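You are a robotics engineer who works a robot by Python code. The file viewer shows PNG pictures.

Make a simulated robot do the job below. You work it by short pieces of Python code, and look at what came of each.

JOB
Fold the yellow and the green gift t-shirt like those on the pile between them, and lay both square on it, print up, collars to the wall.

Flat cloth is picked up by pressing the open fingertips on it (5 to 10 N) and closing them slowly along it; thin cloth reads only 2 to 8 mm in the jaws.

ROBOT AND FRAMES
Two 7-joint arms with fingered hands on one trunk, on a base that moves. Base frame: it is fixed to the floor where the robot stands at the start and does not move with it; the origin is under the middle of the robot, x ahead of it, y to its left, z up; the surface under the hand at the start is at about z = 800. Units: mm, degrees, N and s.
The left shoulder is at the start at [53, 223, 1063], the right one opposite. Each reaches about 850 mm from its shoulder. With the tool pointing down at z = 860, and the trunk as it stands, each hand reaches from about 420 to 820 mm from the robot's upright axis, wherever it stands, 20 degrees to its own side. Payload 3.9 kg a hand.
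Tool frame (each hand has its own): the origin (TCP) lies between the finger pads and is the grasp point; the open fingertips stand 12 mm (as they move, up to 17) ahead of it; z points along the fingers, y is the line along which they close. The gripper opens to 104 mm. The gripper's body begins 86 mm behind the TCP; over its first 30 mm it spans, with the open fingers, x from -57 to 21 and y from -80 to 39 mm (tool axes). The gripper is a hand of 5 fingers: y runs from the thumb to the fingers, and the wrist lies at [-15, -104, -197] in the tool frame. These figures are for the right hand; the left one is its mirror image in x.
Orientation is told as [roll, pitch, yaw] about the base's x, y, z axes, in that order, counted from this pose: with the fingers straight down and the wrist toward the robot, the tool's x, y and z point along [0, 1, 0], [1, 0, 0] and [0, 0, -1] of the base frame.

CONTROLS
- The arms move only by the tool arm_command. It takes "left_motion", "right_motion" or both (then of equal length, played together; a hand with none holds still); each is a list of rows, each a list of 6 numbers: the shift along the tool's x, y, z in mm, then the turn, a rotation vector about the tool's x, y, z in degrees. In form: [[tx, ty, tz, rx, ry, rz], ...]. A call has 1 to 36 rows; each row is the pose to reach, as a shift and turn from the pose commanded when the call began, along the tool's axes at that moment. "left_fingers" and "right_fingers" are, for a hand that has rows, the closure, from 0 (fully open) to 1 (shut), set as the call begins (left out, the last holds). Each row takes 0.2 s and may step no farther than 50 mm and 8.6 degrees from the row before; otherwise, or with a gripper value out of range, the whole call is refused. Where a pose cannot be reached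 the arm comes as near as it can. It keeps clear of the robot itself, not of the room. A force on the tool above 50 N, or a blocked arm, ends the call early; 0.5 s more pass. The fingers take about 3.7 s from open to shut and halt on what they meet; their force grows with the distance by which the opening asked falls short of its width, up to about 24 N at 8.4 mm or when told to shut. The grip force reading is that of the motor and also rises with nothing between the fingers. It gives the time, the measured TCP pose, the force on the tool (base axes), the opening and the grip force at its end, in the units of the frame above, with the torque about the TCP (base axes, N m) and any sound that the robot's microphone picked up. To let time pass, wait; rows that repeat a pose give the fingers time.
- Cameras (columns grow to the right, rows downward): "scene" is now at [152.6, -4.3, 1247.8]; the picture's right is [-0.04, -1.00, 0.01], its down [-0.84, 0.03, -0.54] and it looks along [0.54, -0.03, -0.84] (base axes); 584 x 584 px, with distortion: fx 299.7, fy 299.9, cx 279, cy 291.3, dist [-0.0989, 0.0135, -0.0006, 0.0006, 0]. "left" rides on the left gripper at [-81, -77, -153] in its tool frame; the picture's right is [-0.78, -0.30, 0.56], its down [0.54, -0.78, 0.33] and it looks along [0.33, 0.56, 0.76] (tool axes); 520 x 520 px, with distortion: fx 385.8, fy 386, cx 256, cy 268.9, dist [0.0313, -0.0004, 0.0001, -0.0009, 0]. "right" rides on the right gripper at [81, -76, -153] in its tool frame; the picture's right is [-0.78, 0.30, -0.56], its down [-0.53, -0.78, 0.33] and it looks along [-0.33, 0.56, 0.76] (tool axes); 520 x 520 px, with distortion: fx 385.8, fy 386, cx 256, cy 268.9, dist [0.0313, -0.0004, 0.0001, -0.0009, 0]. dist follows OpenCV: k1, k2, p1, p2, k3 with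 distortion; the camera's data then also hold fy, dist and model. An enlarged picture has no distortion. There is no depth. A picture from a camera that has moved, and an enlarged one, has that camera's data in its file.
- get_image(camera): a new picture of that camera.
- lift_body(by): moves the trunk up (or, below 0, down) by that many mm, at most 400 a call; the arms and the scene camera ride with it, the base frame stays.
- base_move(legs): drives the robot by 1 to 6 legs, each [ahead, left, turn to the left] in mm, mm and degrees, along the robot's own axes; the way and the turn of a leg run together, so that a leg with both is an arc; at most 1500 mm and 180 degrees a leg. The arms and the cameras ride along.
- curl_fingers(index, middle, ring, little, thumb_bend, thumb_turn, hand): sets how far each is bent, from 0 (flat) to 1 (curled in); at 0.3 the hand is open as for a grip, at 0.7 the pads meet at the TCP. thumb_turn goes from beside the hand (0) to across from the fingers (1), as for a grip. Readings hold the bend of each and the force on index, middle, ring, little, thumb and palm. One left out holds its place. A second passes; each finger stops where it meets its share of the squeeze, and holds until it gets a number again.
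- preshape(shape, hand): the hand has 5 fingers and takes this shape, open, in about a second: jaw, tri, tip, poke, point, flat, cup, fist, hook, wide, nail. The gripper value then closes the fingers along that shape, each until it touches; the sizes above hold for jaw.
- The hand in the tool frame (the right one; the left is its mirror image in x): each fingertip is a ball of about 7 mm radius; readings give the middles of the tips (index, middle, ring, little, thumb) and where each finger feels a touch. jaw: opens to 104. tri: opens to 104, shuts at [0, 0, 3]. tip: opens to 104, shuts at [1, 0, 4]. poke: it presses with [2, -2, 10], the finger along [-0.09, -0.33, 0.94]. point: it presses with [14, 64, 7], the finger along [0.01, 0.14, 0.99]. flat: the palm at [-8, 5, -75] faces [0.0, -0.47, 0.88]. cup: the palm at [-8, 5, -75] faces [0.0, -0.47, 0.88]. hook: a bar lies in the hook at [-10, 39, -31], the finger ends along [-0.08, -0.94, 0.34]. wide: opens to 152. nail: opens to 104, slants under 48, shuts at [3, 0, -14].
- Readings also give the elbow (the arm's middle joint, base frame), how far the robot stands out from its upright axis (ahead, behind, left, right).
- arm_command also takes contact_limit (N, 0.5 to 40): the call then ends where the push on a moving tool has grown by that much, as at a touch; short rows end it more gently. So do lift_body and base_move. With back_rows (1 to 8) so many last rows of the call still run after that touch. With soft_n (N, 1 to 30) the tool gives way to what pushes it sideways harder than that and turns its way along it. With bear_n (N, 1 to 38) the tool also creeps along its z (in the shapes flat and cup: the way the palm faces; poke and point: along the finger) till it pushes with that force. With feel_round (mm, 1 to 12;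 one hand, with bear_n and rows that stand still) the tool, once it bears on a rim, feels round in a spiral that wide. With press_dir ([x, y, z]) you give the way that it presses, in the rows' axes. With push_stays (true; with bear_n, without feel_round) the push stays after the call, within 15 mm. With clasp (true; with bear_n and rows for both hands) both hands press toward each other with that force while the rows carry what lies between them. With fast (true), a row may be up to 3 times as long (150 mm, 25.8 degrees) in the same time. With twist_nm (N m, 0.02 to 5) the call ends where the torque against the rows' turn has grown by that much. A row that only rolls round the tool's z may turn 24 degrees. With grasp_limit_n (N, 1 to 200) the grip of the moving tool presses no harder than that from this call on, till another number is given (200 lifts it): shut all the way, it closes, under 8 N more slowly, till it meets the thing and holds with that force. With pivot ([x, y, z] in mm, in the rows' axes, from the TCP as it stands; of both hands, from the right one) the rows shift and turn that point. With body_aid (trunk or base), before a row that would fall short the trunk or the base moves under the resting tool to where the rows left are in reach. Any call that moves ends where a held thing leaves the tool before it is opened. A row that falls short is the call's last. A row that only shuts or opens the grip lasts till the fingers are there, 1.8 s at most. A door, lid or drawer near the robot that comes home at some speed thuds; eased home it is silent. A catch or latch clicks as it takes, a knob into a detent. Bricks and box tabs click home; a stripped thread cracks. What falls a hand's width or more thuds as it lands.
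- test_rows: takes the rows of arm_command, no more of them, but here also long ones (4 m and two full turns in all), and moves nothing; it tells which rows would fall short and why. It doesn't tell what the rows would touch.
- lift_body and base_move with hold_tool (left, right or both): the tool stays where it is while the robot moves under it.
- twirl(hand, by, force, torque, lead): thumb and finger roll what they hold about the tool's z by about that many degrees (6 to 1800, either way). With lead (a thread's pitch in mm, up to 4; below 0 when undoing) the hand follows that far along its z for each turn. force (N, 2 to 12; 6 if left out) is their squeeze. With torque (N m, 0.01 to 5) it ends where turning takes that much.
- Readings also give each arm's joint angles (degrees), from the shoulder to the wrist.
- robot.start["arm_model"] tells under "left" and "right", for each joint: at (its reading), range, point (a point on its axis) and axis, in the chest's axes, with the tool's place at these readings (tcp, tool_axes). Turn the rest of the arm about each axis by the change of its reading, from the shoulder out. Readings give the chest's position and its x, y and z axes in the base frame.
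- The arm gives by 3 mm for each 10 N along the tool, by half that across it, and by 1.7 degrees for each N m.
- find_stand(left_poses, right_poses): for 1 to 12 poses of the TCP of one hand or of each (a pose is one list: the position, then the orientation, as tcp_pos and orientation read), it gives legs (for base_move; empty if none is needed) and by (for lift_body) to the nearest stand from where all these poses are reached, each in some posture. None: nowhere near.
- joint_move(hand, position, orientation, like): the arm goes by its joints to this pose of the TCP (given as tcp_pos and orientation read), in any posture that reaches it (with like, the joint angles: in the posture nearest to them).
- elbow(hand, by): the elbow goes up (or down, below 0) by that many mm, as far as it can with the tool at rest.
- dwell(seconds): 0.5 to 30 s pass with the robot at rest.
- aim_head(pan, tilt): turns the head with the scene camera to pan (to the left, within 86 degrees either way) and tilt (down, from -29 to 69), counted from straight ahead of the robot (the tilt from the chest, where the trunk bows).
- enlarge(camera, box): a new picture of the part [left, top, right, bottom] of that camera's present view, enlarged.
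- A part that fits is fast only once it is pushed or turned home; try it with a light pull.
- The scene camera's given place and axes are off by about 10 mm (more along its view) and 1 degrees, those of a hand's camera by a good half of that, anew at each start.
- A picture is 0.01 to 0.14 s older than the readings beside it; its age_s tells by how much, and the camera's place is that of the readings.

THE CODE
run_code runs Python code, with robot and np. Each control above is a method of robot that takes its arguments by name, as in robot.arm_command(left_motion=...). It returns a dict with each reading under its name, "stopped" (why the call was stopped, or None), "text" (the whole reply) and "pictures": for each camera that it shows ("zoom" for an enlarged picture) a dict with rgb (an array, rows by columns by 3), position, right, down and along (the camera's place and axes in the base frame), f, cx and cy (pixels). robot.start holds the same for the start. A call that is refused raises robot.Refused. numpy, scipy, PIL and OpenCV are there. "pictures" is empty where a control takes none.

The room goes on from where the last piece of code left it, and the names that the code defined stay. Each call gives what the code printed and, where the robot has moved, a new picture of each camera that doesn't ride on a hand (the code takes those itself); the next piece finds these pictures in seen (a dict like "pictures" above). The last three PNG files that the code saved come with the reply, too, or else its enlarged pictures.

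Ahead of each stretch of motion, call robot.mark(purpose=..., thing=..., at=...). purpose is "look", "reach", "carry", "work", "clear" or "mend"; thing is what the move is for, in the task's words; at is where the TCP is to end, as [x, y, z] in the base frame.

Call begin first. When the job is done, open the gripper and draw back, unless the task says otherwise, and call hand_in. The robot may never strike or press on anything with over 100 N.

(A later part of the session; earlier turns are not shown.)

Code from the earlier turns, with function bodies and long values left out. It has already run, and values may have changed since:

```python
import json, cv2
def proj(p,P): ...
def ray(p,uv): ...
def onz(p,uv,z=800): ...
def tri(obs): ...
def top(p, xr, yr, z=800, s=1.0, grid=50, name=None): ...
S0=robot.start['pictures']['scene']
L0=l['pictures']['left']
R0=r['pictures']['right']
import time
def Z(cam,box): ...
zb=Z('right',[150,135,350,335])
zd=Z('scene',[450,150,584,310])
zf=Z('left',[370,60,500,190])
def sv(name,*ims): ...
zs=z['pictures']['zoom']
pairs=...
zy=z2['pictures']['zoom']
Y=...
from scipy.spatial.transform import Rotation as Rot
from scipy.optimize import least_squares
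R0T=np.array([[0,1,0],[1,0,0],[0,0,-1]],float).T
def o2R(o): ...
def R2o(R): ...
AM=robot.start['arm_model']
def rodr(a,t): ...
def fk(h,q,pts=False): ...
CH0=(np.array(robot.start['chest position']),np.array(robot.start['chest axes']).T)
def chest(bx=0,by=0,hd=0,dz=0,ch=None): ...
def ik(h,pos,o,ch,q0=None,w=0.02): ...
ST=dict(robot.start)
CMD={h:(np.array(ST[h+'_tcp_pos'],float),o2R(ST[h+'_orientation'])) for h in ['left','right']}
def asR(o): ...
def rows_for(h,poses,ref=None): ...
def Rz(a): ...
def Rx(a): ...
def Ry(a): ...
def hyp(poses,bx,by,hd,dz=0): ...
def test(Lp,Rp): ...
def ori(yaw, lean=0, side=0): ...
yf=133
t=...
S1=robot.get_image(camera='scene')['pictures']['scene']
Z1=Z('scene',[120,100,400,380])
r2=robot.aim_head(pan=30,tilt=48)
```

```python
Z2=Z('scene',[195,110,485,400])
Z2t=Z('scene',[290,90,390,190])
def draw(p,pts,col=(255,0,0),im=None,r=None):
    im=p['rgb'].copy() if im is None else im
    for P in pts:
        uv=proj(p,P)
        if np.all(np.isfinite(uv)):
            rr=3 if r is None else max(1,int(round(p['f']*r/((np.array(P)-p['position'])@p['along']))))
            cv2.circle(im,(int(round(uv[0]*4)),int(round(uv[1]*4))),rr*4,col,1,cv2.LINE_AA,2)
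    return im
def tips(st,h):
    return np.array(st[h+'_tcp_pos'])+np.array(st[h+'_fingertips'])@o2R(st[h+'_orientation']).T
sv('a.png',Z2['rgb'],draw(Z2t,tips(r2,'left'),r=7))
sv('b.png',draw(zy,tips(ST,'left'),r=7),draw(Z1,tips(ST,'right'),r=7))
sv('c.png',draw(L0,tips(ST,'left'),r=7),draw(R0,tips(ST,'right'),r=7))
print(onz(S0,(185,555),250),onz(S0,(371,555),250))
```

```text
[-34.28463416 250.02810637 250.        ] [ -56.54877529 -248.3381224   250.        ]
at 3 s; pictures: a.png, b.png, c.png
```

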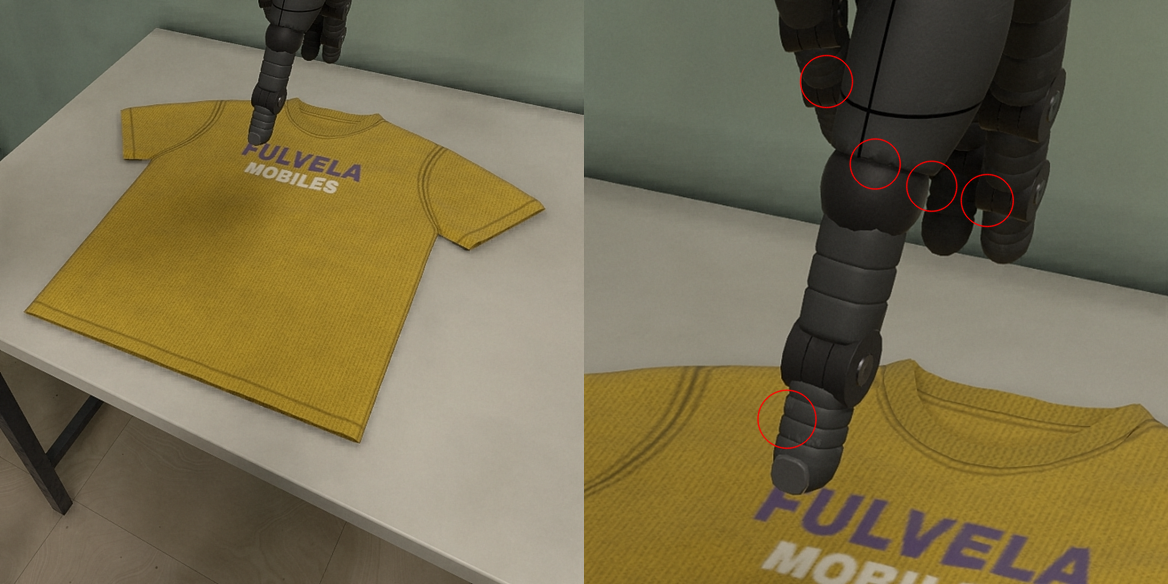

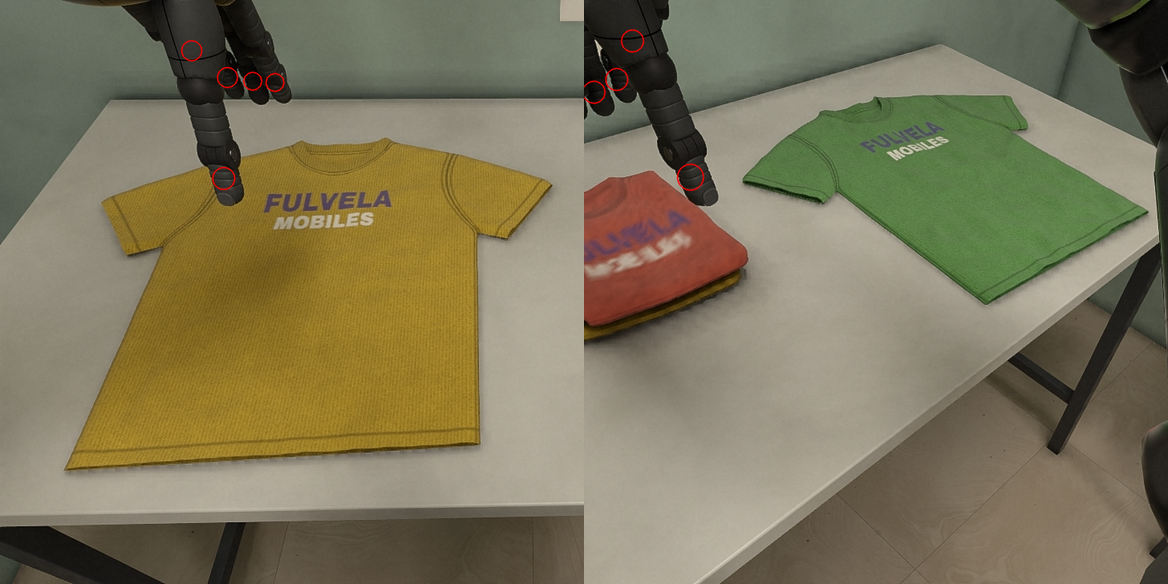

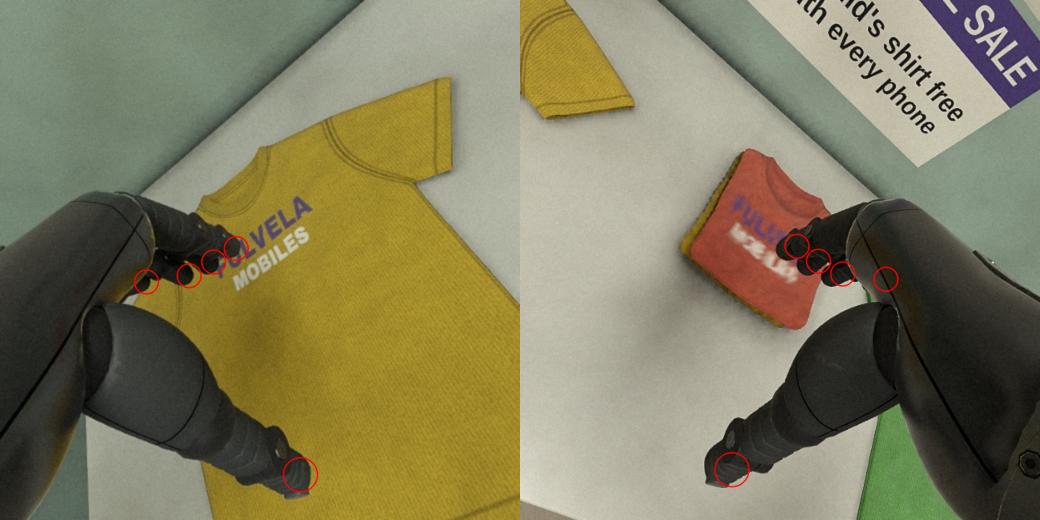

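```python
CAL={'scene':np.zeros(6),'left':np.zeros(6),'right':np.zeros(6)}
def cal(p,cam,c=None):
    c=CAL[cam] if c is None else c
    R=np.stack([p['right'],p['down'],p['along']],1); q=dict(p)
    q['position']=p['position']+R@c[:3]
    R2=R@Rot.from_rotvec(c[3:],degrees=True).as_matrix()
    q['right'],q['down'],q['along']=R2[:,0],R2[:,1],R2[:,2]; return q
Y2={'hemL':(25,312),'hemR':(360,442),'pitR':(438,235),'slvRlo':(469,249),'slvRhi':(545,208),'neckR':(381,114),'neckL':(297,98),'slvLhi':(121,108),'slvLlo':(123,159),'pitL':(149,159)}
G1={'slvLhi':(159,181),'slvLlo':(241,203),'pitL':(252,192),'hemL':(401,303),'hemR':(563,211),'slvRlo':(443,128),'slvRhi':(426,96),'neckL':(238,112),'neckR':(299,97)}
G0={'slvLhi':(60,133),'slvLlo':(192,221),'pitL':(236,213),'hemL':(452,567),'neckL':(288,52),'neckR':(436,57)}
OBS=[]
for k,v in Y.items():
    if k!='shR': OBS.append(('Y'+k,'scene',zy,v,1.5))
for k,v in Y2.items(): OBS.append(('Y'+k,'scene',Z2,v,1.5))
for k,v in G1.items(): OBS.append(('G'+k,'scene',Z1,v,1.5))
for k,v in G0.items(): OBS.append(('G'+k,'scene',zd,v,3))
OBS+=[('YslvRhi','left',zf,(323,71),4),('YslvRlo','left',zf,(331,437),4),('YpitR','left',zf,(181,486),4),('YneckR','left',L0,(263,146),1.5),('YneckL','left',L0,(203,196),1.5),
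      ('YslvRhi','right',R0,(114,105),1.5),('YslvRlo','right',R0,(26,119),1.5)]
for k in ['neckL','neckR']:
    OBS+=[('P'+k,'scene',zs,pairs[k][0],2.5),('P'+k,'right',zb,pairs[k][1],2.5)]
OBS+=[('Tfl','scene',Z2,(156,29),1.5),('Tfl','scene',zy,(111,100),1.5)]
tl=tips(ST,'left'); tr=tips(ST,'right')
FIX=[('scene',Z2t,tl[4],(218,464),6),('scene',Z2t,tl[0],(422,236),6),('scene',Z2t,tl[1],(364,230),6),('scene',zy,tl[4],(229,192),3),('scene',zy,tl[0],(281,92),3),('scene',zy,tl[1],(258,94),3),
     ('scene',Z1,tr[4],(118,191),3),('scene',S0,tr[4],(484,179),1.5),('scene',S0,tr[0],(437,118),1.5),
     ('left',L0,tl[4],(295,478),4),('left',L0,tl[0],(228,247),4),('right',R0,tr[4],(202,468),4),('right',R0,tr[0],(271,247),4)]
def BA(OBS,FIX,zt=(800,8),verbose=True):
    names=sorted(set(o[0] for o in OBS)); X0=[]
    for n in names:
        o=[o for o in OBS if o[0]==n][0]; X0.append(onz(o[2],o[3],825 if n[0]=='P' else 802))
    cams=['scene','left','right']
    sig=np.r_[7,7,12,1,1,1,4,4,6,.6,.6,.6,4,4,6,.6,.6,.6]
    def f(v):
        C={c:v[6*i:6*i+6] for i,c in enumerate(cams)}; X=v[19:].reshape(-1,3); r=[v[:18]/sig,[(v[18]-zt[0])/zt[1]]]
        for n,c,p,uv,s in OBS: r.append((proj(cal(p,c,C[c]),X[names.index(n)])-uv)/s)
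        for c,p,P,uv,s in FIX: r.append((proj(cal(p,c,C[c]),P)-uv)/s)
        for n,P in zip(names,X):
            if n[0] in 'YG': r.append([(P[2]-v[18]-3)/1.5])
            if n[0]=='T': r.append([(P[2]-v[18])/0.5])
        return np.concatenate(r)
    s=least_squares(f,np.r_[np.zeros(18),zt[0],np.ravel(X0)],loss='soft_l1')
    C={c:s.x[6*i:6*i+6] for i,c in enumerate(cams)}; PT=dict(zip(names,s.x[19:].reshape(-1,3)))
    if verbose:
        print({c:v.round(2) for c,v in C.items()},'table',s.x[18].round(1),'rms',np.sqrt(np.mean(s.fun**2)).round(2))
        for n in names: print(n,PT[n].round())
    return C,PT,s.x[18]
CAL,PT,ZT=BA(OBS,FIX)
for k,(a,b) in pairs.items():
    X,e=tri([(cal(zs,'scene'),a),(cal(zb,'right'),b)]); print(k,X.round(),np.round(e,1))
```

```text
{'scene': array([-4.97, -6.  ,  2.31,  0.53,  0.07, -0.2 ]), 'left': array([ 1.55, -0.35,  2.15, -0.04,  0.33, -0.27]), 'right': array([ 3.93, -0.41, -3.36,  0.14,  0.06,  0.7 ])} table 794.6 rms 0.56
GhemL [ 404. -566.  798.]
GhemR [ 373. -936.  798.]
GneckL [ 892. -735.  798.]
GneckR [ 880. -857.  797.]
GpitL [ 695. -590.  798.]
GslvLhi [ 793. -502.  798.]
GslvLlo [ 686. -556.  797.]
GslvRhi [  745. -1078.   798.]
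GslvRlo [ 648. -998.  798.]
PneckL [ 859. -243.  827.]
PneckR [ 844. -344.  834.]
Tfl [1024.  611.  795.]
YhemL [399. 414. 798.]
YhemR [413.  44. 798.]
YneckL [906. 304. 798.]
YneckR [910. 184. 798.]
YpitL [693. 426. 797.]
YpitR [706.  52. 797.]
YslvLhi [781. 529. 798.]
YslvLlo [680. 461. 798.]
YslvRhi [797. -43. 798.]
YslvRlo [694.  17. 797.]
neckL [ 858. -243.  827.] [0.1 0.1]
neckR [ 844. -344.  834.] [0.6 0.6]
shL [ 826. -198.  836.] [0.9 0.9]
nearL [ 629. -200.  824.] [1.2 1.2]
nearR [ 616. -377.  826.] [1.2 1.2]
yelNearL [ 641. -190.  800.] [0.3 0.3]
at 3 s; pictures: none, as the robot has not moved
```

```python
def short(t):
    s=t['text'].split('\n'); return ' | '.join(x.split('; the last')[0].split('; with body')[0].split('; another')[0] for x in s if 'fingertips' not in x)
def pathA(xf,xn,yf,lean,sd,yawn=90,yawf=-90,leann=0):
    L=[];R=[]
    for dy,z,s in [(0,870,0),(0,805,0),(-10,1000,sd/2),(-20,1165,sd),(-110,1070,sd*0.75),(-205,975,sd/2),(-110,890,sd/4),(-25,815,0)]:
        L.append(([xf,yf+14+dy,z],ori(yawf,lean,s))); R.append(([xn,yf+dy,z],ori(yawn,leann,-s)))
    return L,R
for bx,by,hd in [(150,130,0),(170,130,0),(170,80,0),(190,80,0),(170,160,0),(170,40,10),(170,0,15)]:
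    for lean in [15,25]:
        L,R=pathA(868,428,326,lean,20)
        print(bx,by,hd,lean,short(test(hyp(L,bx,by,hd),hyp(R,bx,by,hd))))
def pathB(xf,xn,yf,lean,sd,sg):
    L=[];R=[]
    for dy,z,s in [(0,870,0),(0,805,0),(10,1000,sd/2),(20,1165,sd),(110,1070,sd*0.75),(205,975,sd/2),(110,890,sd/4),(25,815,0)]:
        R.append(([xf,yf+14+sg*dy,z],ori(90,lean,-s))); L.append(([xn,yf+sg*dy,z],ori(90,0,-s)))
    return L,R
print()
for bx,by,hd in [(150,-150,30),(170,-150,45),(170,-220,45),(190,-120,45),(190,-180,55)]:
    for lean in [10]:
        L,R=pathB(868,428,132,lean,25,1)
        print(bx,by,hd,lean,short(test(hyp(L,bx,by,hd),hyp(R,bx,by,hd))))
```

```text
150 130 0 15 left hand would fall short: row 2, 3, 4, 5, 6 (row 2: the arm is stretched; short by 54.0 mm and 0.0 degrees | right hand would fall short: row 3, 4, 5 (row 3: the arm would meet the other arm; short by 34.0 mm and 2.0 degrees
150 130 0 25 left hand would fall short: row 4, 5 (row 4: the arm would meet the other arm; short by 103.0 mm and 7.0 degrees | right hand would fall short: row 4 (row 4: the arm would meet the other arm; short by 94.0 mm and 7.0 degrees
170 130 0 15 left hand would fall short: row 4, 5 (row 4: the arm would meet the other arm; short by 146.0 mm and 9.0 degrees | right hand would fall short: row 4 (row 4: the arm would meet the other arm; short by 146.0 mm and 9.0 degrees
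170 130 0 25 left hand would fall short: row 4 (row 4: the arm would meet the other arm; short by 16.0 mm and 1.0 degrees
170 80 0 15 left hand would fall short: row 3, 4, 5 (row 3: the arm is stretched; short by 37.0 mm and 2.0 degrees | right hand would fall short: row 3, 4, 5, 6 (row 3: the arm would meet the other arm; short by 59.0 mm and 4.0 degrees
170 80 0 25 left hand would fall short: row 4 (row 4: the arm would meet the other arm; short by 115.0 mm and 8.0 degrees | right hand would fall short: row 4 (row 4: the arm would meet the other arm; short by 115.0 mm and 8.0 degrees
190 80 0 15 left hand would fall short: row 4, 5 (row 4: the arm would meet the other arm; short by 156.0 mm and 10.0 degrees | right hand would fall short: row 3, 4, 5 (row 3: the arm would meet the other arm; short by 12.0 mm and 1.0 degrees
190 80 0 25 every row is in reach
170 160 0 15 left hand would fall short: row 4, 5 (row 4: the arm would meet the other arm; short by 124.0 mm and 9.0 degrees | right hand would fall short: row 4 (row 4: the arm would meet the other arm; short by 114.0 mm and 8.0 degrees
170 160 0 25 every row is in reach
170 40 10 15 left hand would fall short: row 1, 2, 3, 4, 5, 6, 7, 8 (row 1: the arm is stretched; short by 29.0 mm and 10.0 degrees | right hand would fall short: row 3, 4, 5, 6 (row 3: the arm would meet the other arm; short by 84.0 mm and 5.0 degrees
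170 40 10 25 left hand would fall short: row 1, 2, 3, 4, 5, 8 (row 1: the arm is stretched; short by 5.0 mm and 2.0 degrees | right hand would fall short: row 3, 4, 5, 6 (row 3: the arm would meet the other arm; short by 90.0 mm and 5.0 degrees
170 0 15 15 left hand would fall short: row 1, 2, 3, 4, 5, 6, 7, 8 (row 1: the arm is stretched; short by 52.0 mm and 18.0 degrees | right hand would fall short: row 3, 5 (row 3: the arm would meet the other arm; short by 98.0 mm and 5.0 degrees
170 0 15 25 left hand would fall short: row 1, 2, 3, 4, 5, 6, 7, 8 (row 1: the arm is stretched; short by 29.0 mm and 10.0 degrees | right hand would fall short: row 1, 3, 4, 5, 6 (row 1: the arm would meet the other arm; short by 11.0 mm and 2.0 degrees

150 -150 30 10 right hand would fall short: row 1, 2, 3, 4, 5, 6, 7, 8 (row 1: joint 7 at its end (1 is at the shoulder); short by 152.0 mm and 24.0 degrees
170 -150 45 10 right hand would fall short: row 1, 2, 3, 4, 5, 6, 7, 8 (row 1: joint 7 at its end (1 is at the shoulder); short by 116.0 mm and 16.0 degrees
170 -220 45 10 right hand would fall short: row 1, 2, 3, 4, 5, 6, 7, 8 (row 1: joint 7 at its end (1 is at the shoulder); short by 124.0 mm and 15.0 degrees
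190 -120 45 10 right hand would fall short: row 1, 2, 3, 4, 5, 6, 7, 8 (row 1: joint 7 at its end (1 is at the shoulder); short by 98.0 mm and 15.0 degrees
190 -180 55 10 right hand would fall short: row 1, 2, 3, 4, 5, 6, 7, 8 (row 1: joint 7 at its end (1 is at the shoulder); short by 98.0 mm and 11.0 degrees
at 3 s; pictures: scene
```

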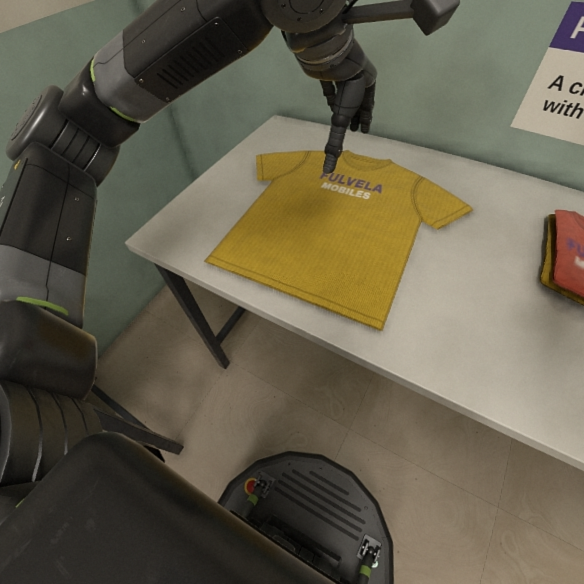

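```python
from scipy.spatial.transform import Slerp
def interp(p0,R0_,p1,R1_,n):
    sl=Slerp([0,1],Rot.from_matrix([R0_,R1_]))
    return [(np.array(p0,float)*(1-t)+np.array(p1,float)*t,sl(t).as_matrix()) for t in np.arange(1,n+1)/n]
def dens(path,n=3):
    out=[(np.array(path[0][0],float),asR(path[0][1]))]
    for a,b in zip(path[:-1],path[1:]): out+=interp(a[0],asR(a[1]),b[0],asR(b[1]),n)
    return out
def pathC(xf,xn,y0,y1,lean,leanhi,sd,yawn,yawf):
    L=[];R=[]
    for y,z,s,le in [(y0,870,0,lean),(y0,803,0,lean),((y0+y1)/2,980,sd/2,(lean+leanhi)/2),(y1,1160,sd,leanhi),(y1-190,965,sd/2,(lean+leanhi)/2),(y1,812,0,lean)]:
        L.append(([xf,y,z],ori(yawf,le,s))); R.append(([xn,y-13,z],ori(yawn,0,-s)))
    return dens(L),dens(R)
t0=time.time()
for bx in [165,185]:
  for y1 in [80,120]:
    for yawn in [90,75]:
      for lean,leanhi,sd in [(15,30,25),(20,30,15)]:
        L,R=pathC(858-bx,433-bx,y1+10,y1,lean,leanhi,sd,yawn,-85)
        print(bx,y1,yawn,lean,leanhi,sd,short(test(L,R)))
print(time.time()-t0)
```

```text
165 80 90 15 30 25 right hand would fall short: row 13, 14, 15, 16 (row 13: joint 6, 7 at its end (1 is at the shoulder); short by 35.0 mm and 1.0 degrees
165 80 90 20 30 15 right hand would fall short: row 13, 14, 15, 16 (row 13: joint 6, 7 at its end (1 is at the shoulder); short by 21.0 mm and 1.0 degrees
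165 80 75 15 30 25 right hand would fall short: row 13, 14, 15, 16 (row 13: joint 4 at its end (1 is at the shoulder); short by 76.0 mm and 3.0 degrees
165 80 75 20 30 15 right hand would fall short: row 13, 14, 15, 16 (row 13: joint 4 at its end (1 is at the shoulder); short by 46.0 mm and 1.0 degrees
165 120 90 15 30 25 right hand would fall short: row 13, 14, 15, 16 (row 13: joint 4, 6, 7 at its end (1 is at the shoulder); short by 18.0 mm and 1.0 degrees
165 120 90 20 30 15 right hand would fall short: row 14, 15 (row 14: joint 4, 6, 7 at its end (1 is at the shoulder); short by 72.0 mm and 2.0 degrees
165 120 75 15 30 25 right hand would fall short: row 13, 14, 15 (row 13: joint 4 at its end (1 is at the shoulder); short by 67.0 mm and 3.0 degrees
165 120 75 20 30 15 right hand would fall short: row 13, 14, 15 (row 13: joint 4 at its end (1 is at the shoulder); short by 42.0 mm and 1.0 degrees
185 80 90 15 30 25 right hand would fall short: row 13, 14, 15, 16 (row 13: joint 4, 7 at its end (1 is at the shoulder); short by 46.0 mm and 2.0 degrees
185 80 90 20 30 15 right hand would fall short: row 13, 14, 15, 16 (row 13: joint 4, 7 at its end (1 is at the shoulder); short by 23.0 mm and 1.0 degrees
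185 80 75 15 30 25 right hand would fall short: row 12, 13, 14, 15, 16 (row 12: joint 4 at its end (1 is at the shoulder); short by 32.0 mm and 1.0 degrees
185 80 75 20 30 15 right hand would fall short: row 13, 14, 15, 16 (row 13: joint 4 at its end (1 is at the shoulder); short by 91.0 mm and 2.0 degrees
185 120 90 15 30 25 right hand would fall short: row 13, 14, 15 (row 13: joint 4, 7 at its end (1 is at the shoulder); short by 46.0 mm and 2.0 degrees
185 120 90 20 30 15 right hand would fall short: row 13, 14 (row 13: joint 4, 7 at its end (1 is at the shoulder); short by 23.0 mm and 1.0 degrees
185 120 75 15 30 25 right hand would fall short: row 12, 13, 14, 15, 16 (row 12: joint 4 at its end (1 is at the shoulder); short by 16.0 mm and 1.0 degrees
185 120 75 20 30 15 right hand would fall short: row 13, 14, 15, 16 (row 13: joint 4 at its end (1 is at the shoulder); short by 77.0 mm and 2.0 degrees
6.708702087402344
at 3 s; pictures: scene
```

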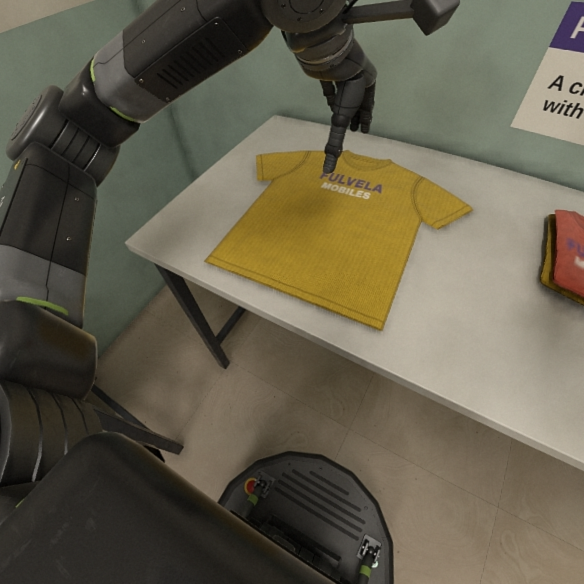

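```python
def pathD(xf,xn,y0,y1,lean,leanhi,sd,yawn,yawf,ln,lnhi,sr):
    L=[];R=[]
    for y,z,s,le,s2,l2 in [(y0,870,0,lean,0,0),(y0,803,0,lean,0,0),((y0+y1)/2,980,sd/2,(lean+leanhi)/2,sd/2,lnhi/2),(y1,1160,sd,leanhi,sd,lnhi),(y1-190,965,sd/2,(lean+leanhi)/2,sr,ln),(y1,812,0,lean,0,0)]:
        L.append(([xf,y,z],ori(yawf,le,s))); R.append(([xn,y-13,z],ori(yawn,l2,-s2)))
    return dens(L),dens(R)
for bx in [150,170]:
  for y1 in [100,140]:
    for yawn in [90,78]:
      for ln,lnhi,sr in [(-15,0,0),(-20,-10,10),(-8,0,0)]:
        L,R=pathD(858-bx,433-bx,y1+10,y1,18,30,25,yawn,-85,ln,lnhi,sr)
        print(bx,y1,yawn,ln,lnhi,sr,short(test(L,R)))
```

```text
150 100 90 -15 0 0 right hand would fall short: row 14, 15, 16 (row 14: joint 6, 7 at its end (1 is at the shoulder); short by 32.0 mm and 2.0 degrees
150 100 90 -20 -10 10 right hand would fall short: row 13, 14, 15, 16 (row 13: joint 6, 7 at its end (1 is at the shoulder); short by 11.0 mm and 1.0 degrees
150 100 90 -8 0 0 right hand would fall short: row 14, 15, 16 (row 14: joint 6, 7 at its end (1 is at the shoulder); short by 52.0 mm and 2.0 degrees
150 100 78 -15 0 0 every row is in reach
150 100 78 -20 -10 10 every row is in reach
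150 100 78 -8 0 0 every row is in reach
150 140 90 -15 0 0 every row is in reach
150 140 90 -20 -10 10 right hand would fall short: row 14, 15, 16 (row 14: joint 6, 7 at its end (1 is at the shoulder); short by 62.0 mm and 6.0 degrees
150 140 90 -8 0 0 every row is in reach
150 140 78 -15 0 0 every row is in reach
150 140 78 -20 -10 10 every row is in reach
150 140 78 -8 0 0 every row is in reach
170 100 90 -15 0 0 every row is in reach
170 100 90 -20 -10 10 right hand would fall short: row 14, 15, 16 (row 14: joint 6, 7 at its end (1 is at the shoulder); short by 41.0 mm and 4.0 degrees
170 100 90 -8 0 0 every row is in reach
170 100 78 -15 0 0 every row is in reach
170 100 78 -20 -10 10 every row is in reach
170 100 78 -8 0 0 every row is in reach
170 140 90 -15 0 0 every row is in reach
170 140 90 -20 -10 10 every row is in reach
170 140 90 -8 0 0 every row is in reach
170 140 78 -15 0 0 every row is in reach
170 140 78 -20 -10 10 every row is in reach
170 140 78 -8 0 0 every row is in reach
at 3 s; pictures: scene
```

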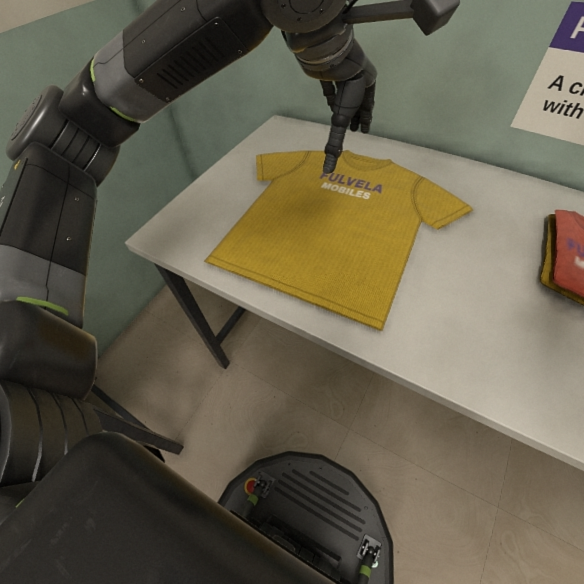

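```python
def upd(r,sync=False):
    global ST
    ST={**ST,**r}
    if sync:
        for h in ['left','right']: CMD[h]=(np.array(ST[h+'_tcp_pos'],float),o2R(ST[h+'_orientation']))
    return r
def brief(r):
    print('t',r.get('time_s'),'stopped',r.get('stopped'))
    for h in ['left','right']:
        print(' ',h,r[h+'_tcp_pos'],r[h+'_orientation'],'F',r[h+'_contact_force'],'w',r[h+'_width'],'g',r[h+'_finger_force'],'ff',r[h+'_finger forces'])
        print('     q',r[h+'_joint angles'],'el',r[h+'_elbow'])
    known=('left_','right_','time_s','trunk travel','robot x','stands out','chest','head pan')
    ex=[x for x in r['text'].split('\n') if not x.startswith(known)]
    print('  base',r['robot x, y, heading'],'chest',r['chest position'],ex)
robot.mark(purpose='reach',thing='yellow t-shirt',at=[685,363,1033])
r=upd(robot.base_move(legs=[[160,183,0]]),True); brief(r)
r=upd(robot.aim_head(pan=0,tilt=50),True)
def pic(cam):
    return cal(robot.get_image(camera=cam)['pictures'][cam],cam)
S3=pic('scene')
top(S3,(300,1050),(-450,650),z=798,s=1,name='a.png')
```

```text
t 5.9 stopped None
  left [683.9, 363.0, 1033.3] [-0.1, 0.0, 0.0] F [-0.1, 0.2, -0.2] w 103.7 g 0.0 ff [0.0, 0.1, 0.1, 0.0, 0.0, 0.1]
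     q [106.5, 44.8, -68.1, 108.0, 70.8, -96.4, 58.1] el [454.0, 624.0, 1104.0]
  right [615.0, -30.9, 1080.2] [0.0, 0.2, 0.1] F [-0.1, -0.3, 0.1] w 103.7 g 0.2 ff [0.1, 0.0, 0.1, 0.0, 0.0, 0.0]
     q [120.3, 54.5, -72.3, 116.3, -95.7, 98.4, -120.0] el [402.0, -295.0, 1145.0]
  base [159.6, 184.4, 0.1] chest [174.3, 182.7, 1068.7] []
at 7 s; pictures: scene, a.png
```

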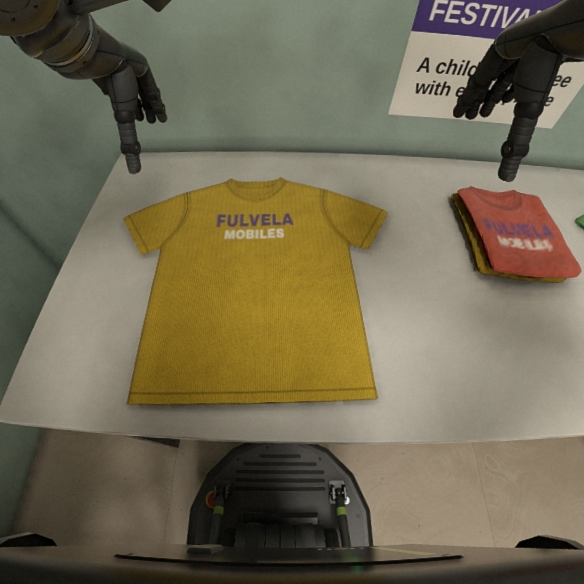

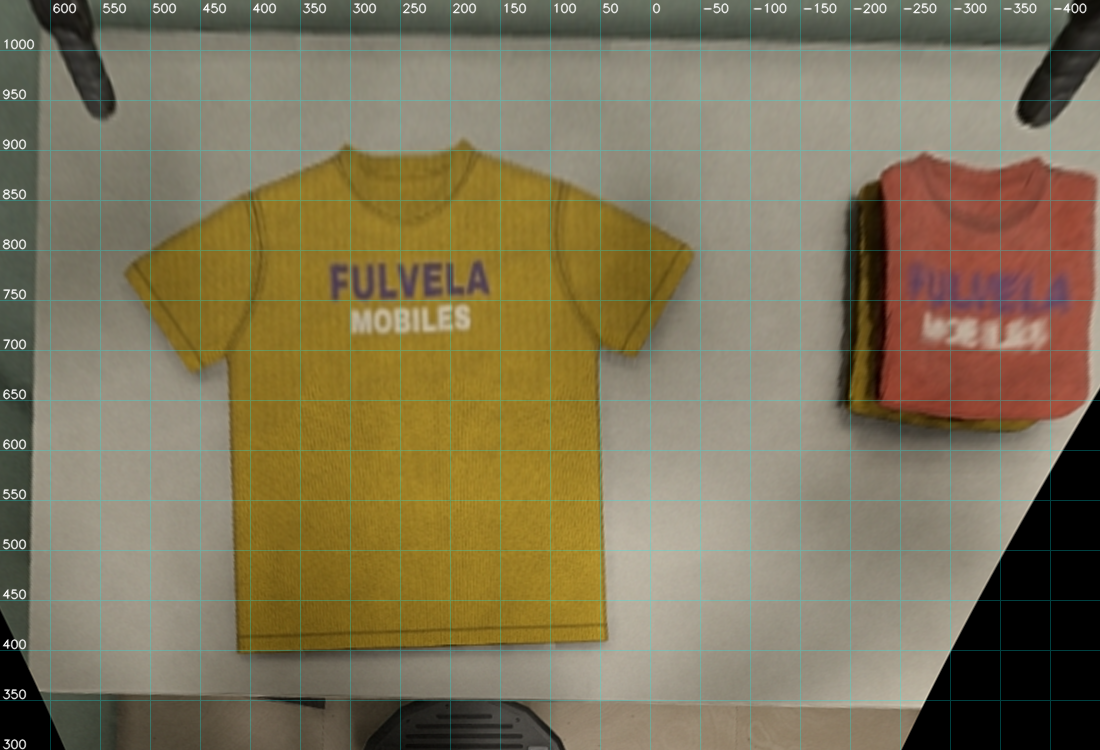

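```python
def cur(h): return (np.array(ST[h+'_tcp_pos'],float),o2R(ST[h+'_orientation']))
def ang(A,B): return np.degrees(np.linalg.norm(Rot.from_matrix(A.T@B).as_rotvec()))
def plan(Lw=None,Rw=None,step=40,astep=7.5,smooth=0):
    W={h:[cur(h)]+[(np.array(p,float),asR(o)) for p,o in w] for h,w in [('left',Lw),('right',Rw)] if w}
    n=len(next(iter(W.values()))); out={h:[] for h in W}
    steps=step if np.ndim(step) else [step]*(n-1)
    for i in range(n-1):
        k=max(1,max(int(np.ceil(max(np.linalg.norm(w[i+1][0]-w[i][0])/steps[i],ang(w[i][1],w[i+1][1])/astep))) for w in W.values()))
        for h,w in W.items(): out[h]+=interp(*w[i],*w[i+1],k)
    for _ in range(smooth):
        for h in out:
            P=[W[h][0][0]]+[p for p,_ in out[h]]
            out[h]=[((P[i]+2*P[i+1]+P[i+2])/4,out[h][i][1]) for i in range(len(P)-2)]+[out[h][-1]]
    return out
def kwrows(pl): return {h+'_motion':rows_for(h,v,cur(h)) for h,v in pl.items()}
def chk(pl):
    try: return short(robot.test_rows(**kwrows(pl)))
    except robot.Refused as e: return 'REF '+str(e)
def go(pl,show=True,**kw):
    r=upd(robot.arm_command(**kwrows(pl),**kw),True)
    if show: brief(r)
    return r
for lean in [8,12,16]:
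  for yawn in [90,83]:
    Lw=[([860,339,870],ori(-87,lean)),([860,339,803],ori(-87,lean)),([860,335,980],ori(-87,22,12)),([860,330,1160],ori(-87,30,25)),([860,140,965],ori(-87,22,12)),([860,330,812],ori(-87,lean))]
    Rw=[([432,325,870],ori(yawn)),([432,325,803],ori(yawn)),([432,321,980],ori(yawn,0,-12)),([432,316,1160],ori(yawn,0,-25)),([432,126,965],ori(yawn,-10,0)),([432,316,812],ori(yawn))]
    pl=plan(Lw,Rw,step=65,astep=12); print(lean,yawn,len(pl['left']),chk(pl))
```

```text
8 90 25 every row is in reach
8 83 25 every row is in reach
12 90 25 every row is in reach
12 83 25 every row is in reach
16 90 25 every row is in reach
16 83 25 every row is in reach
at 7 s; pictures: scene
```

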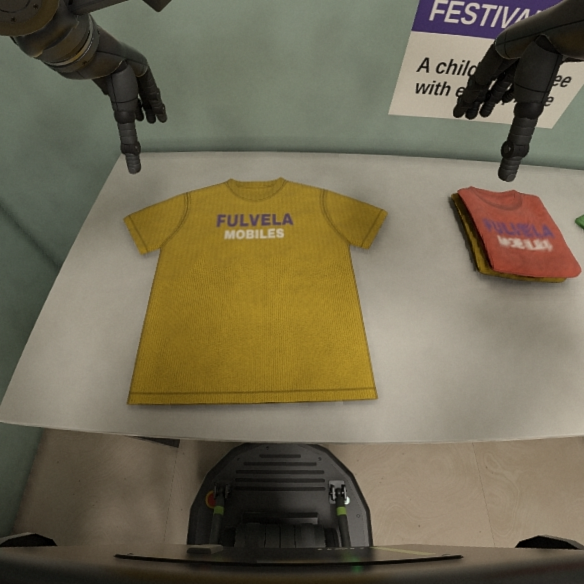

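```python
robot.mark(purpose='reach',thing='yellow t-shirt, left fold line at shoulder and hem',at=[860,339,835])
OL=ori(-88,8); OR=ori(88)
pl=plan([([850,341,880],ori(-80,8)),([860,339,835],OL)],[([445,300,885],ori(80)),([432,325,835],OR)],step=42,smooth=1)
print(len(pl['left']),chk(pl))
r=go(pl,left_fingers=0.42,right_fingers=0.42)
print(r['left_fingertips'],r['right_fingertips']); print(tips(r,'left').round(1),tips(r,'right').round(1))
Lp=pic('left'); Rp=pic('right')
sv('a.png',draw(Lp,tips(r,'left'),r=7),draw(Rp,tips(r,'right'),r=7))
sv('b.png',top(Lp,(740,980),(220,460),z=798,s=2.2),top(Rp,(320,560),(220,460),z=798,s=2.2))
```

```text
13 every row is in reach
t 11.2 stopped None
  left [859.5, 339.8, 834.5] [7.9, -0.2, -88.1] F [0.2, -0.4, 0.0] w 61.2 g 0.1 ff [0.0, 0.0, 0.1, 0.0, 0.0, 0.1]
     q [95.6, 4.3, -63.2, 2.1, 101.0, -82.3, -96.6] el [540.0, 413.0, 1053.9]
  right [431.1, 325.1, 835.7] [0.0, 0.1, 88.1] F [-0.4, 0.0, 0.0] w 61.2 g 0.1 ff [0.0, 0.0, 0.1, 0.0, 0.0, 0.0]
     q [91.6, 8.2, -90.0, 120.9, -113.4, 59.5, -151.3] el [537.0, -67.0, 1022.0]
  base [159.5, 184.4, 0.1] chest [175.8, 183.8, 1068.1] ["left joints allow a turn about the tool's z of: [0.0, 0.0]", "right joints allow a turn about the tool's z of: [90.0, -10.0]"]
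[[-4.9, 37.0, 3.3], [11.2, 36.5, 4.5], [27.1, 37.9, 0.3], [42.6, 39.0, -13.3], [-0.2, -37.4, 3.2]] [[6.0, 37.4, 5.0], [-11.1, 36.8, 3.7], [-27.0, 37.6, 0.6], [-42.6, 39.0, -12.2], [-1.1, -38.0, 3.2]]
[[856.3 302.7 830.7]
 [872.4 303.7 831.7]
 [887.6 302.8 838.1]
 [901.1 302.2 853.7]
 [858.5 377.2 831.2]] [[426.3 362.7 830.6]
 [443.4 361.5 831.9]
 [459.3 361.8 835. ]
 [475.  362.7 847.8]
 [430.9 287.1 832.6]]
at 11 s; pictures: scene, a.png, b.png
```

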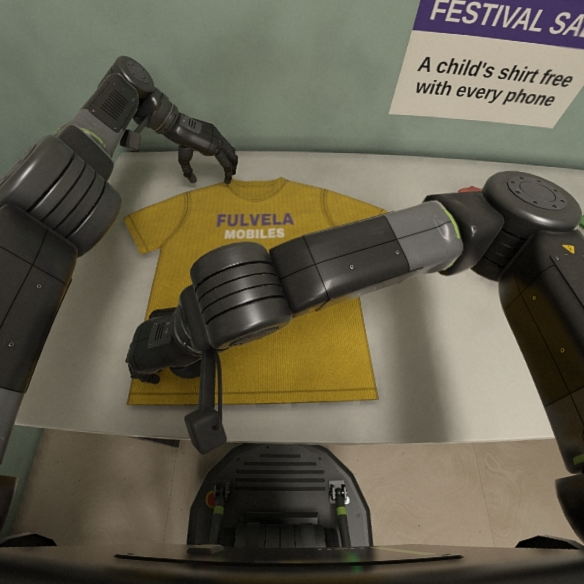

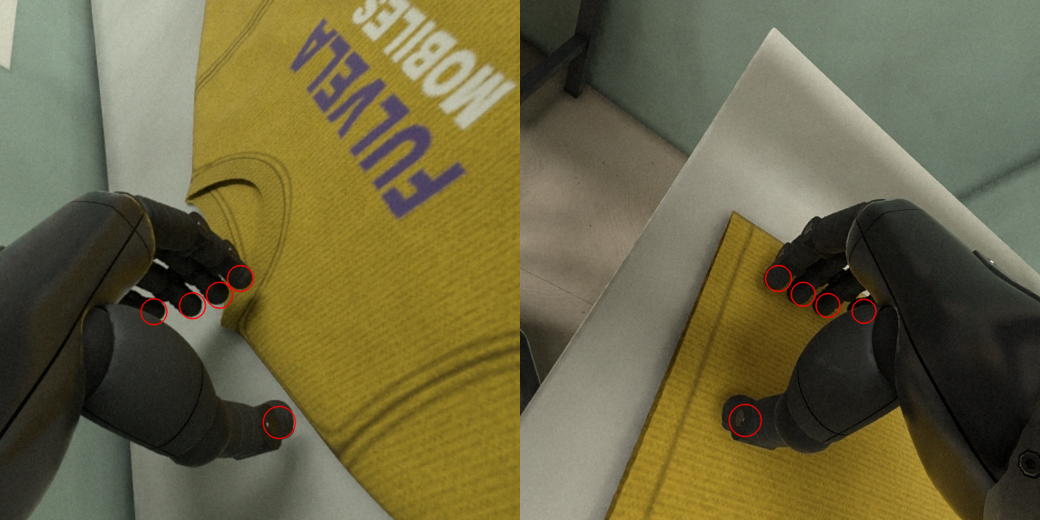

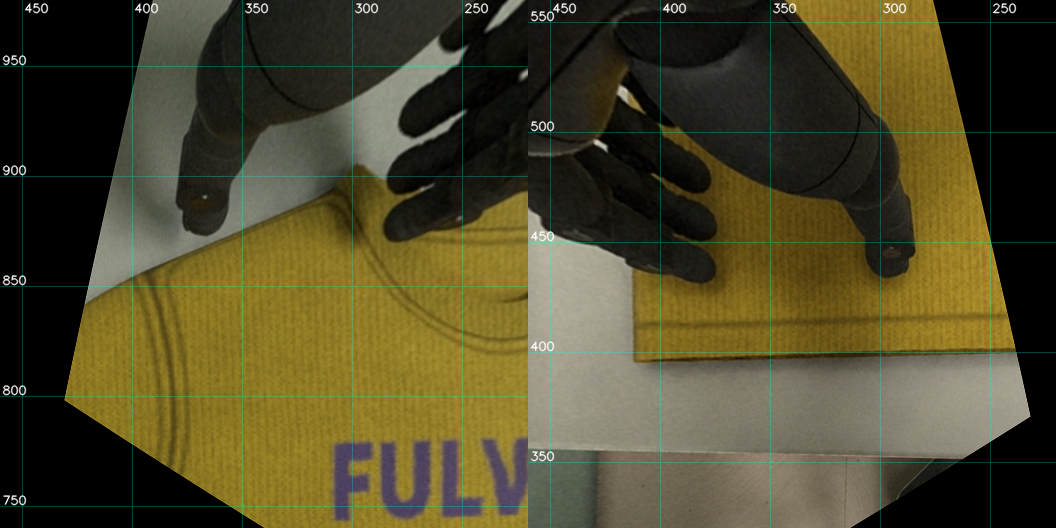

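```python
OL=ori(-88,12); OR=ori(89)
pl=plan([([849,337,819],OL)],[([428,324,819],OR)],step=12)
r=go(pl,show=False)
still=lambda n:[[0,0,0,0,0,0]]*n
r=upd(robot.arm_command(left_motion=still(10),right_motion=still(10),bear_n=7),True); brief(r)
print(tips(r,'left').round(1),tips(r,'right').round(1))
def hands(name='a.png'):
    global Lp,Rp
    Lp=pic('left'); Rp=pic('right'); sv(name,Lp['rgb'],Rp['rgb'])
hands()
```

```text
t 15.2 stopped None
  left [851.0, 335.1, 813.7] [11.9, -1.1, -87.9] F [-0.8, 0.3, 6.7] w 59.3 g 0.0 ff [0.0, 0.0, 0.0, 0.0, 0.0, 0.0]
     q [85.8, 18.9, -63.0, 36.3, 99.4, -73.4, -82.4] el [522.0, 496.0, 1002.0]
  right [427.6, 324.5, 813.0] [-0.1, -0.5, 89.1] F [-0.1, -0.6, 6.4] w 58.9 g 0.0 ff [0.0, 0.0, 0.1, 0.0, 0.0, 0.0]
     q [88.8, 8.8, -92.7, 120.7, -117.1, 57.3, -152.4] el [534.0, -70.0, 1007.0]
  base [159.5, 184.4, 0.1] chest [174.1, 183.6, 1068.7] ["left joints allow a turn about the tool's z of: [10.0, -180.0]", "right joints allow a turn about the tool's z of: [110.0, -10.0]"]
[[848.2 297.9 810.2]
 [864.2 299.  812.3]
 [878.9 298.3 819.7]
 [891.3 298.  836.2]
 [850.3 374.5 811. ]] [[422.2 362.  808.3]
 [439.3 361.2 809.6]
 [455.2 361.7 812.8]
 [470.8 362.7 825.6]
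 [427.3 286.5 810.9]]
at 15 s; pictures: scene, a.png
```

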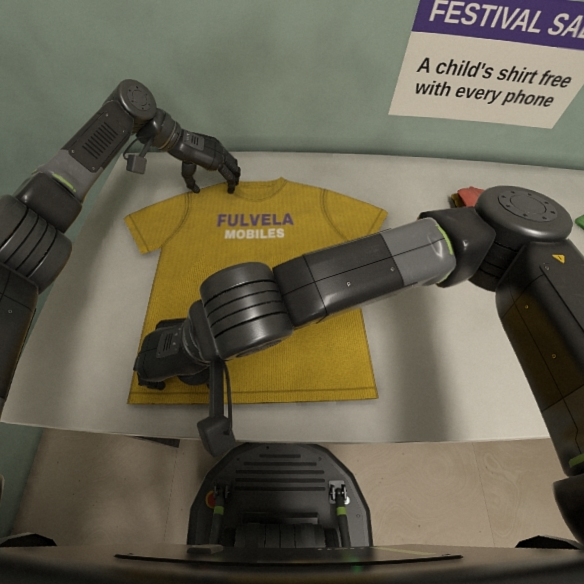

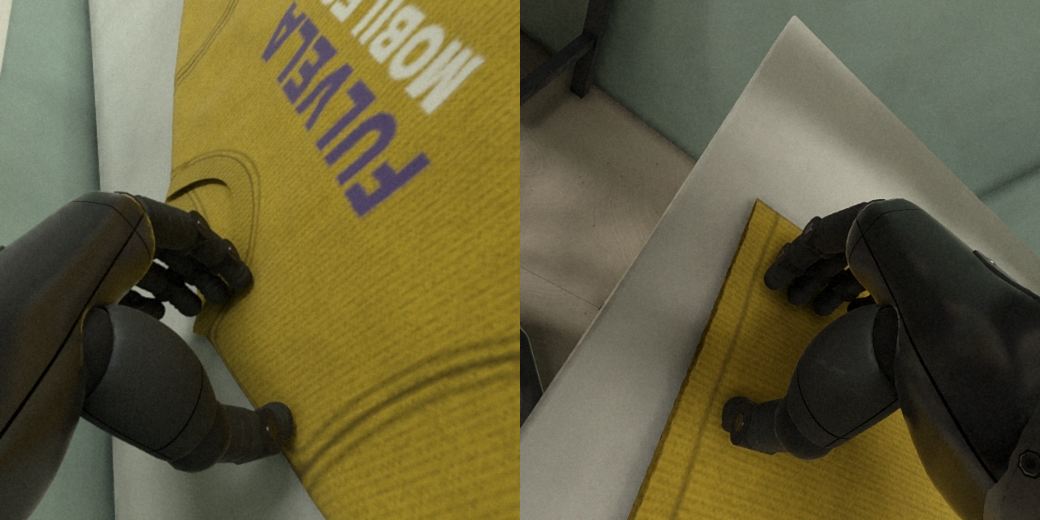

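```python
robot.mark(purpose='work',thing='yellow t-shirt, pinch up the left fold line',at=[851,335,813])
r=upd(robot.arm_command(left_motion=still(13),right_motion=still(13),bear_n=7,left_fingers=1,right_fingers=1),True); brief(r)
print(r['left_fingertips'],r['right_fingertips'])
hands()
```

```text
t 20.8 stopped None
  left [850.6, 334.9, 814.4] [11.8, -0.9, -88.0] F [-2.0, -0.5, 6.9] w 0.0 g 24.2 ff [0.0, 0.0, 0.1, 0.1, 0.1, 0.0]
     q [85.9, 18.9, -63.1, 36.4, 99.2, -73.6, -82.3] el [522.0, 495.0, 1002.0]
  right [428.4, 323.6, 813.6] [0.0, -0.2, 89.0] F [0.5, -0.7, 6.8] w 0.0 g 24.2 ff [0.0, 0.0, 0.0, 0.0, 0.0, 0.0]
     q [89.0, 8.8, -92.6, 120.6, -116.5, 57.4, -152.6] el [534.0, -70.0, 1008.0]
  base [159.5, 184.4, 0.1] chest [174.0, 183.5, 1068.7] ["left joints allow a turn about the tool's z of: [10.0, -190.0]", "right joints allow a turn about the tool's z of: [110.0, -10.0]"]
[[-4.6, 12.3, 3.4], [14.0, 1.0, 5.1], [26.7, -0.5, 0.8], [42.2, 3.4, -11.9], [-1.4, -4.2, 2.9]] [[6.8, 4.4, 3.7], [-9.2, 4.1, 4.3], [-27.4, 0.3, 0.6], [-42.5, 1.9, -11.4], [0.3, -12.1, 4.1]]
at 21 s; pictures: scene, a.png
```

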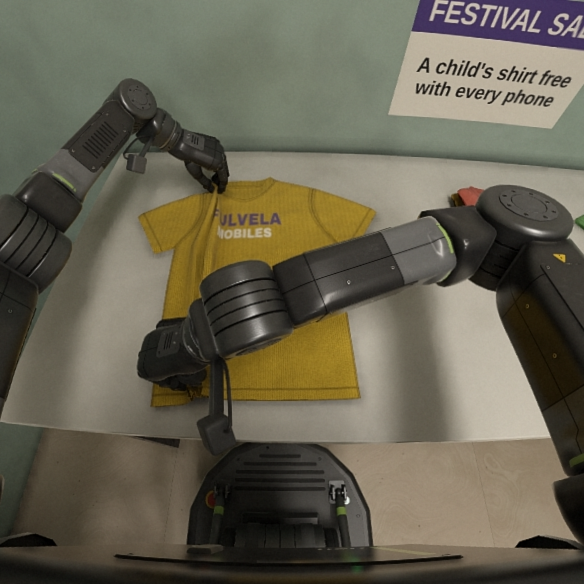

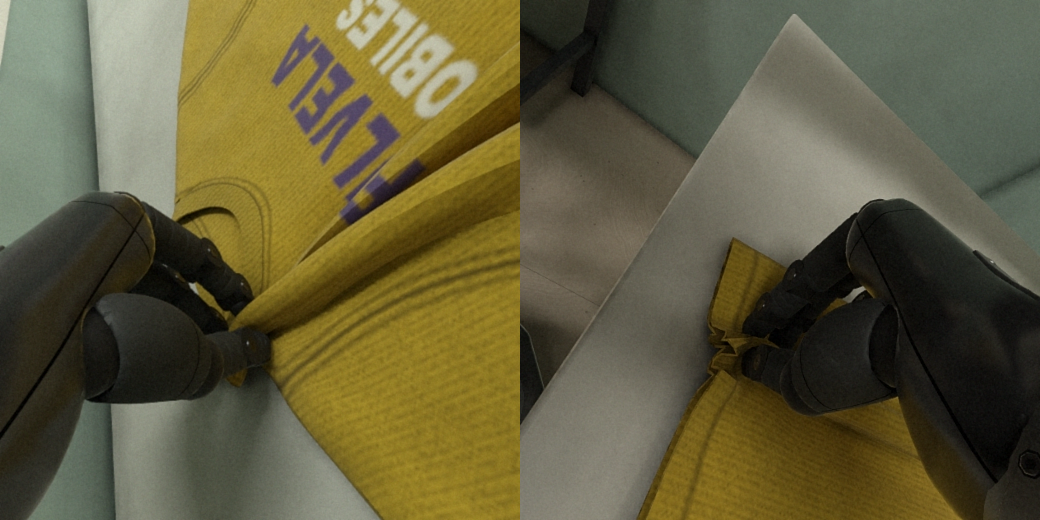

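```python
a=Z('right',[140,270,290,420]); b=Z('left',[190,240,370,420]); c=Z('scene',[130,160,290,320])
sv('a.png',b['rgb'],a['rgb']); sv('b.png',c['rgb'])
top(pic('scene'),(300,1050),(-150,650),z=800,s=1,name='c.png')
```

```text
at 21 s; pictures: a.png, b.png, c.png
```

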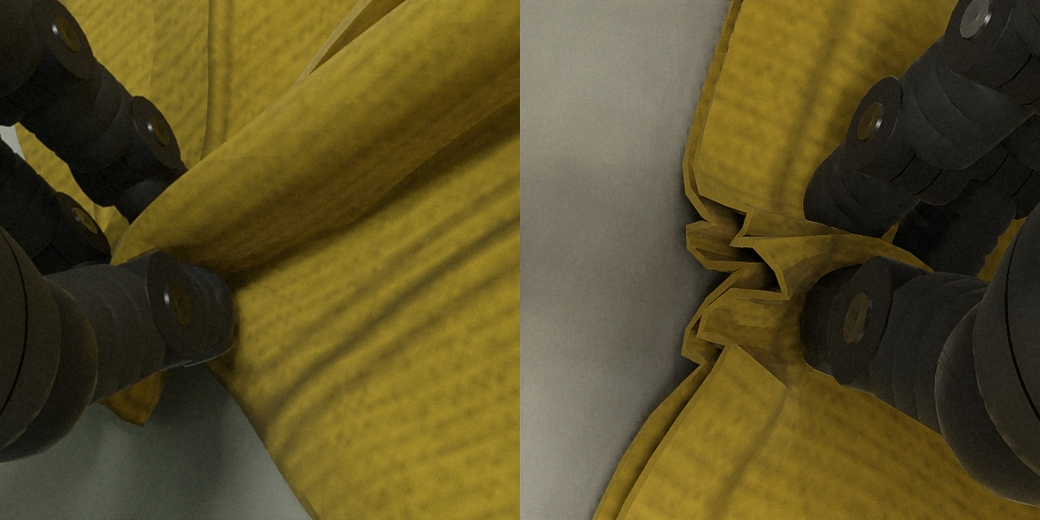

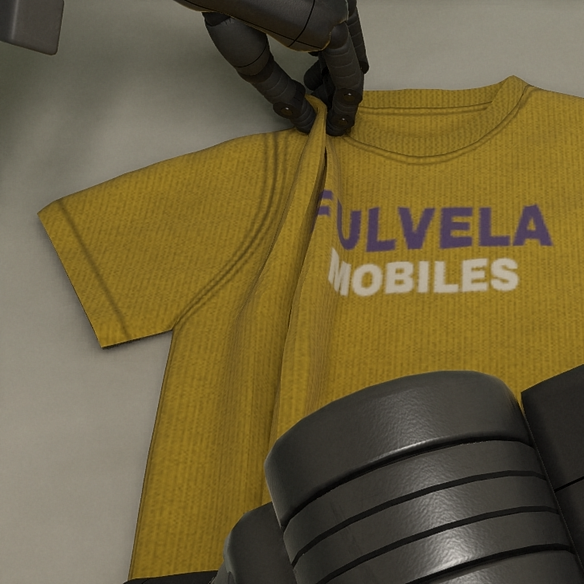

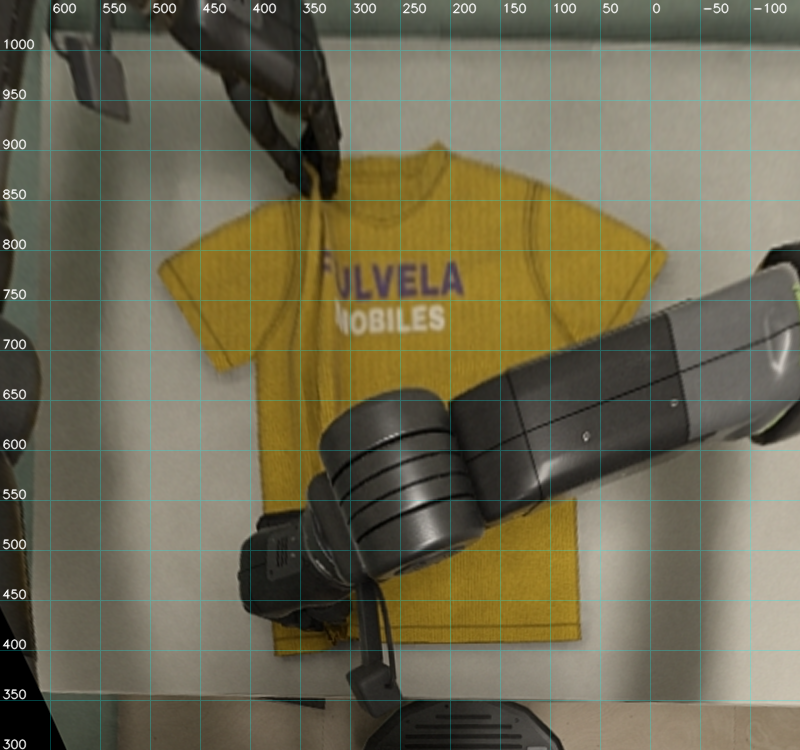

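```python
robot.mark(purpose='work',thing='yellow t-shirt, lift by the fold line so the left side hangs behind',at=[851,330,1165])
pl=plan([([851,335,830],ori(-88,12)),([851,334,930],ori(-88,17,8))],[([427,324,830],ori(89)),([427,323,930],ori(89,0,-8))],step=[8,20])
print(chk(pl))
r=go(pl); hands()
```

```text
every row is in reach
t 23.1 stopped None
  left [850.6, 334.8, 926.5] [16.9, -8.2, -88.2] F [-0.5, -0.8, 0.5] w 0.0 g 23.7 ff [0.0, 0.1, 0.0, 0.0, 0.0, 0.0]
     q [90.2, 24.8, -56.1, 47.5, 100.8, -76.3, -75.6] el [515.0, 529.0, 1030.0]
  right [426.8, 324.0, 927.0] [0.1, -7.8, 89.1] F [0.4, 0.1, -0.2] w 0.0 g 24.1 ff [0.0, 0.0, 0.0, 0.1, 0.0, 0.0]
     q [97.2, 12.1, -79.2, 125.1, -105.0, 58.7, -151.8] el [537.0, -89.0, 1059.0]
  base [159.5, 184.4, 0.1] chest [175.5, 184.0, 1068.5] ["left joints allow a turn about the tool's z of: [20.0, -200.0]", "right joints allow a turn about the tool's z of: [80.0, -10.0]"]
at 24 s; pictures: scene, a.png
```

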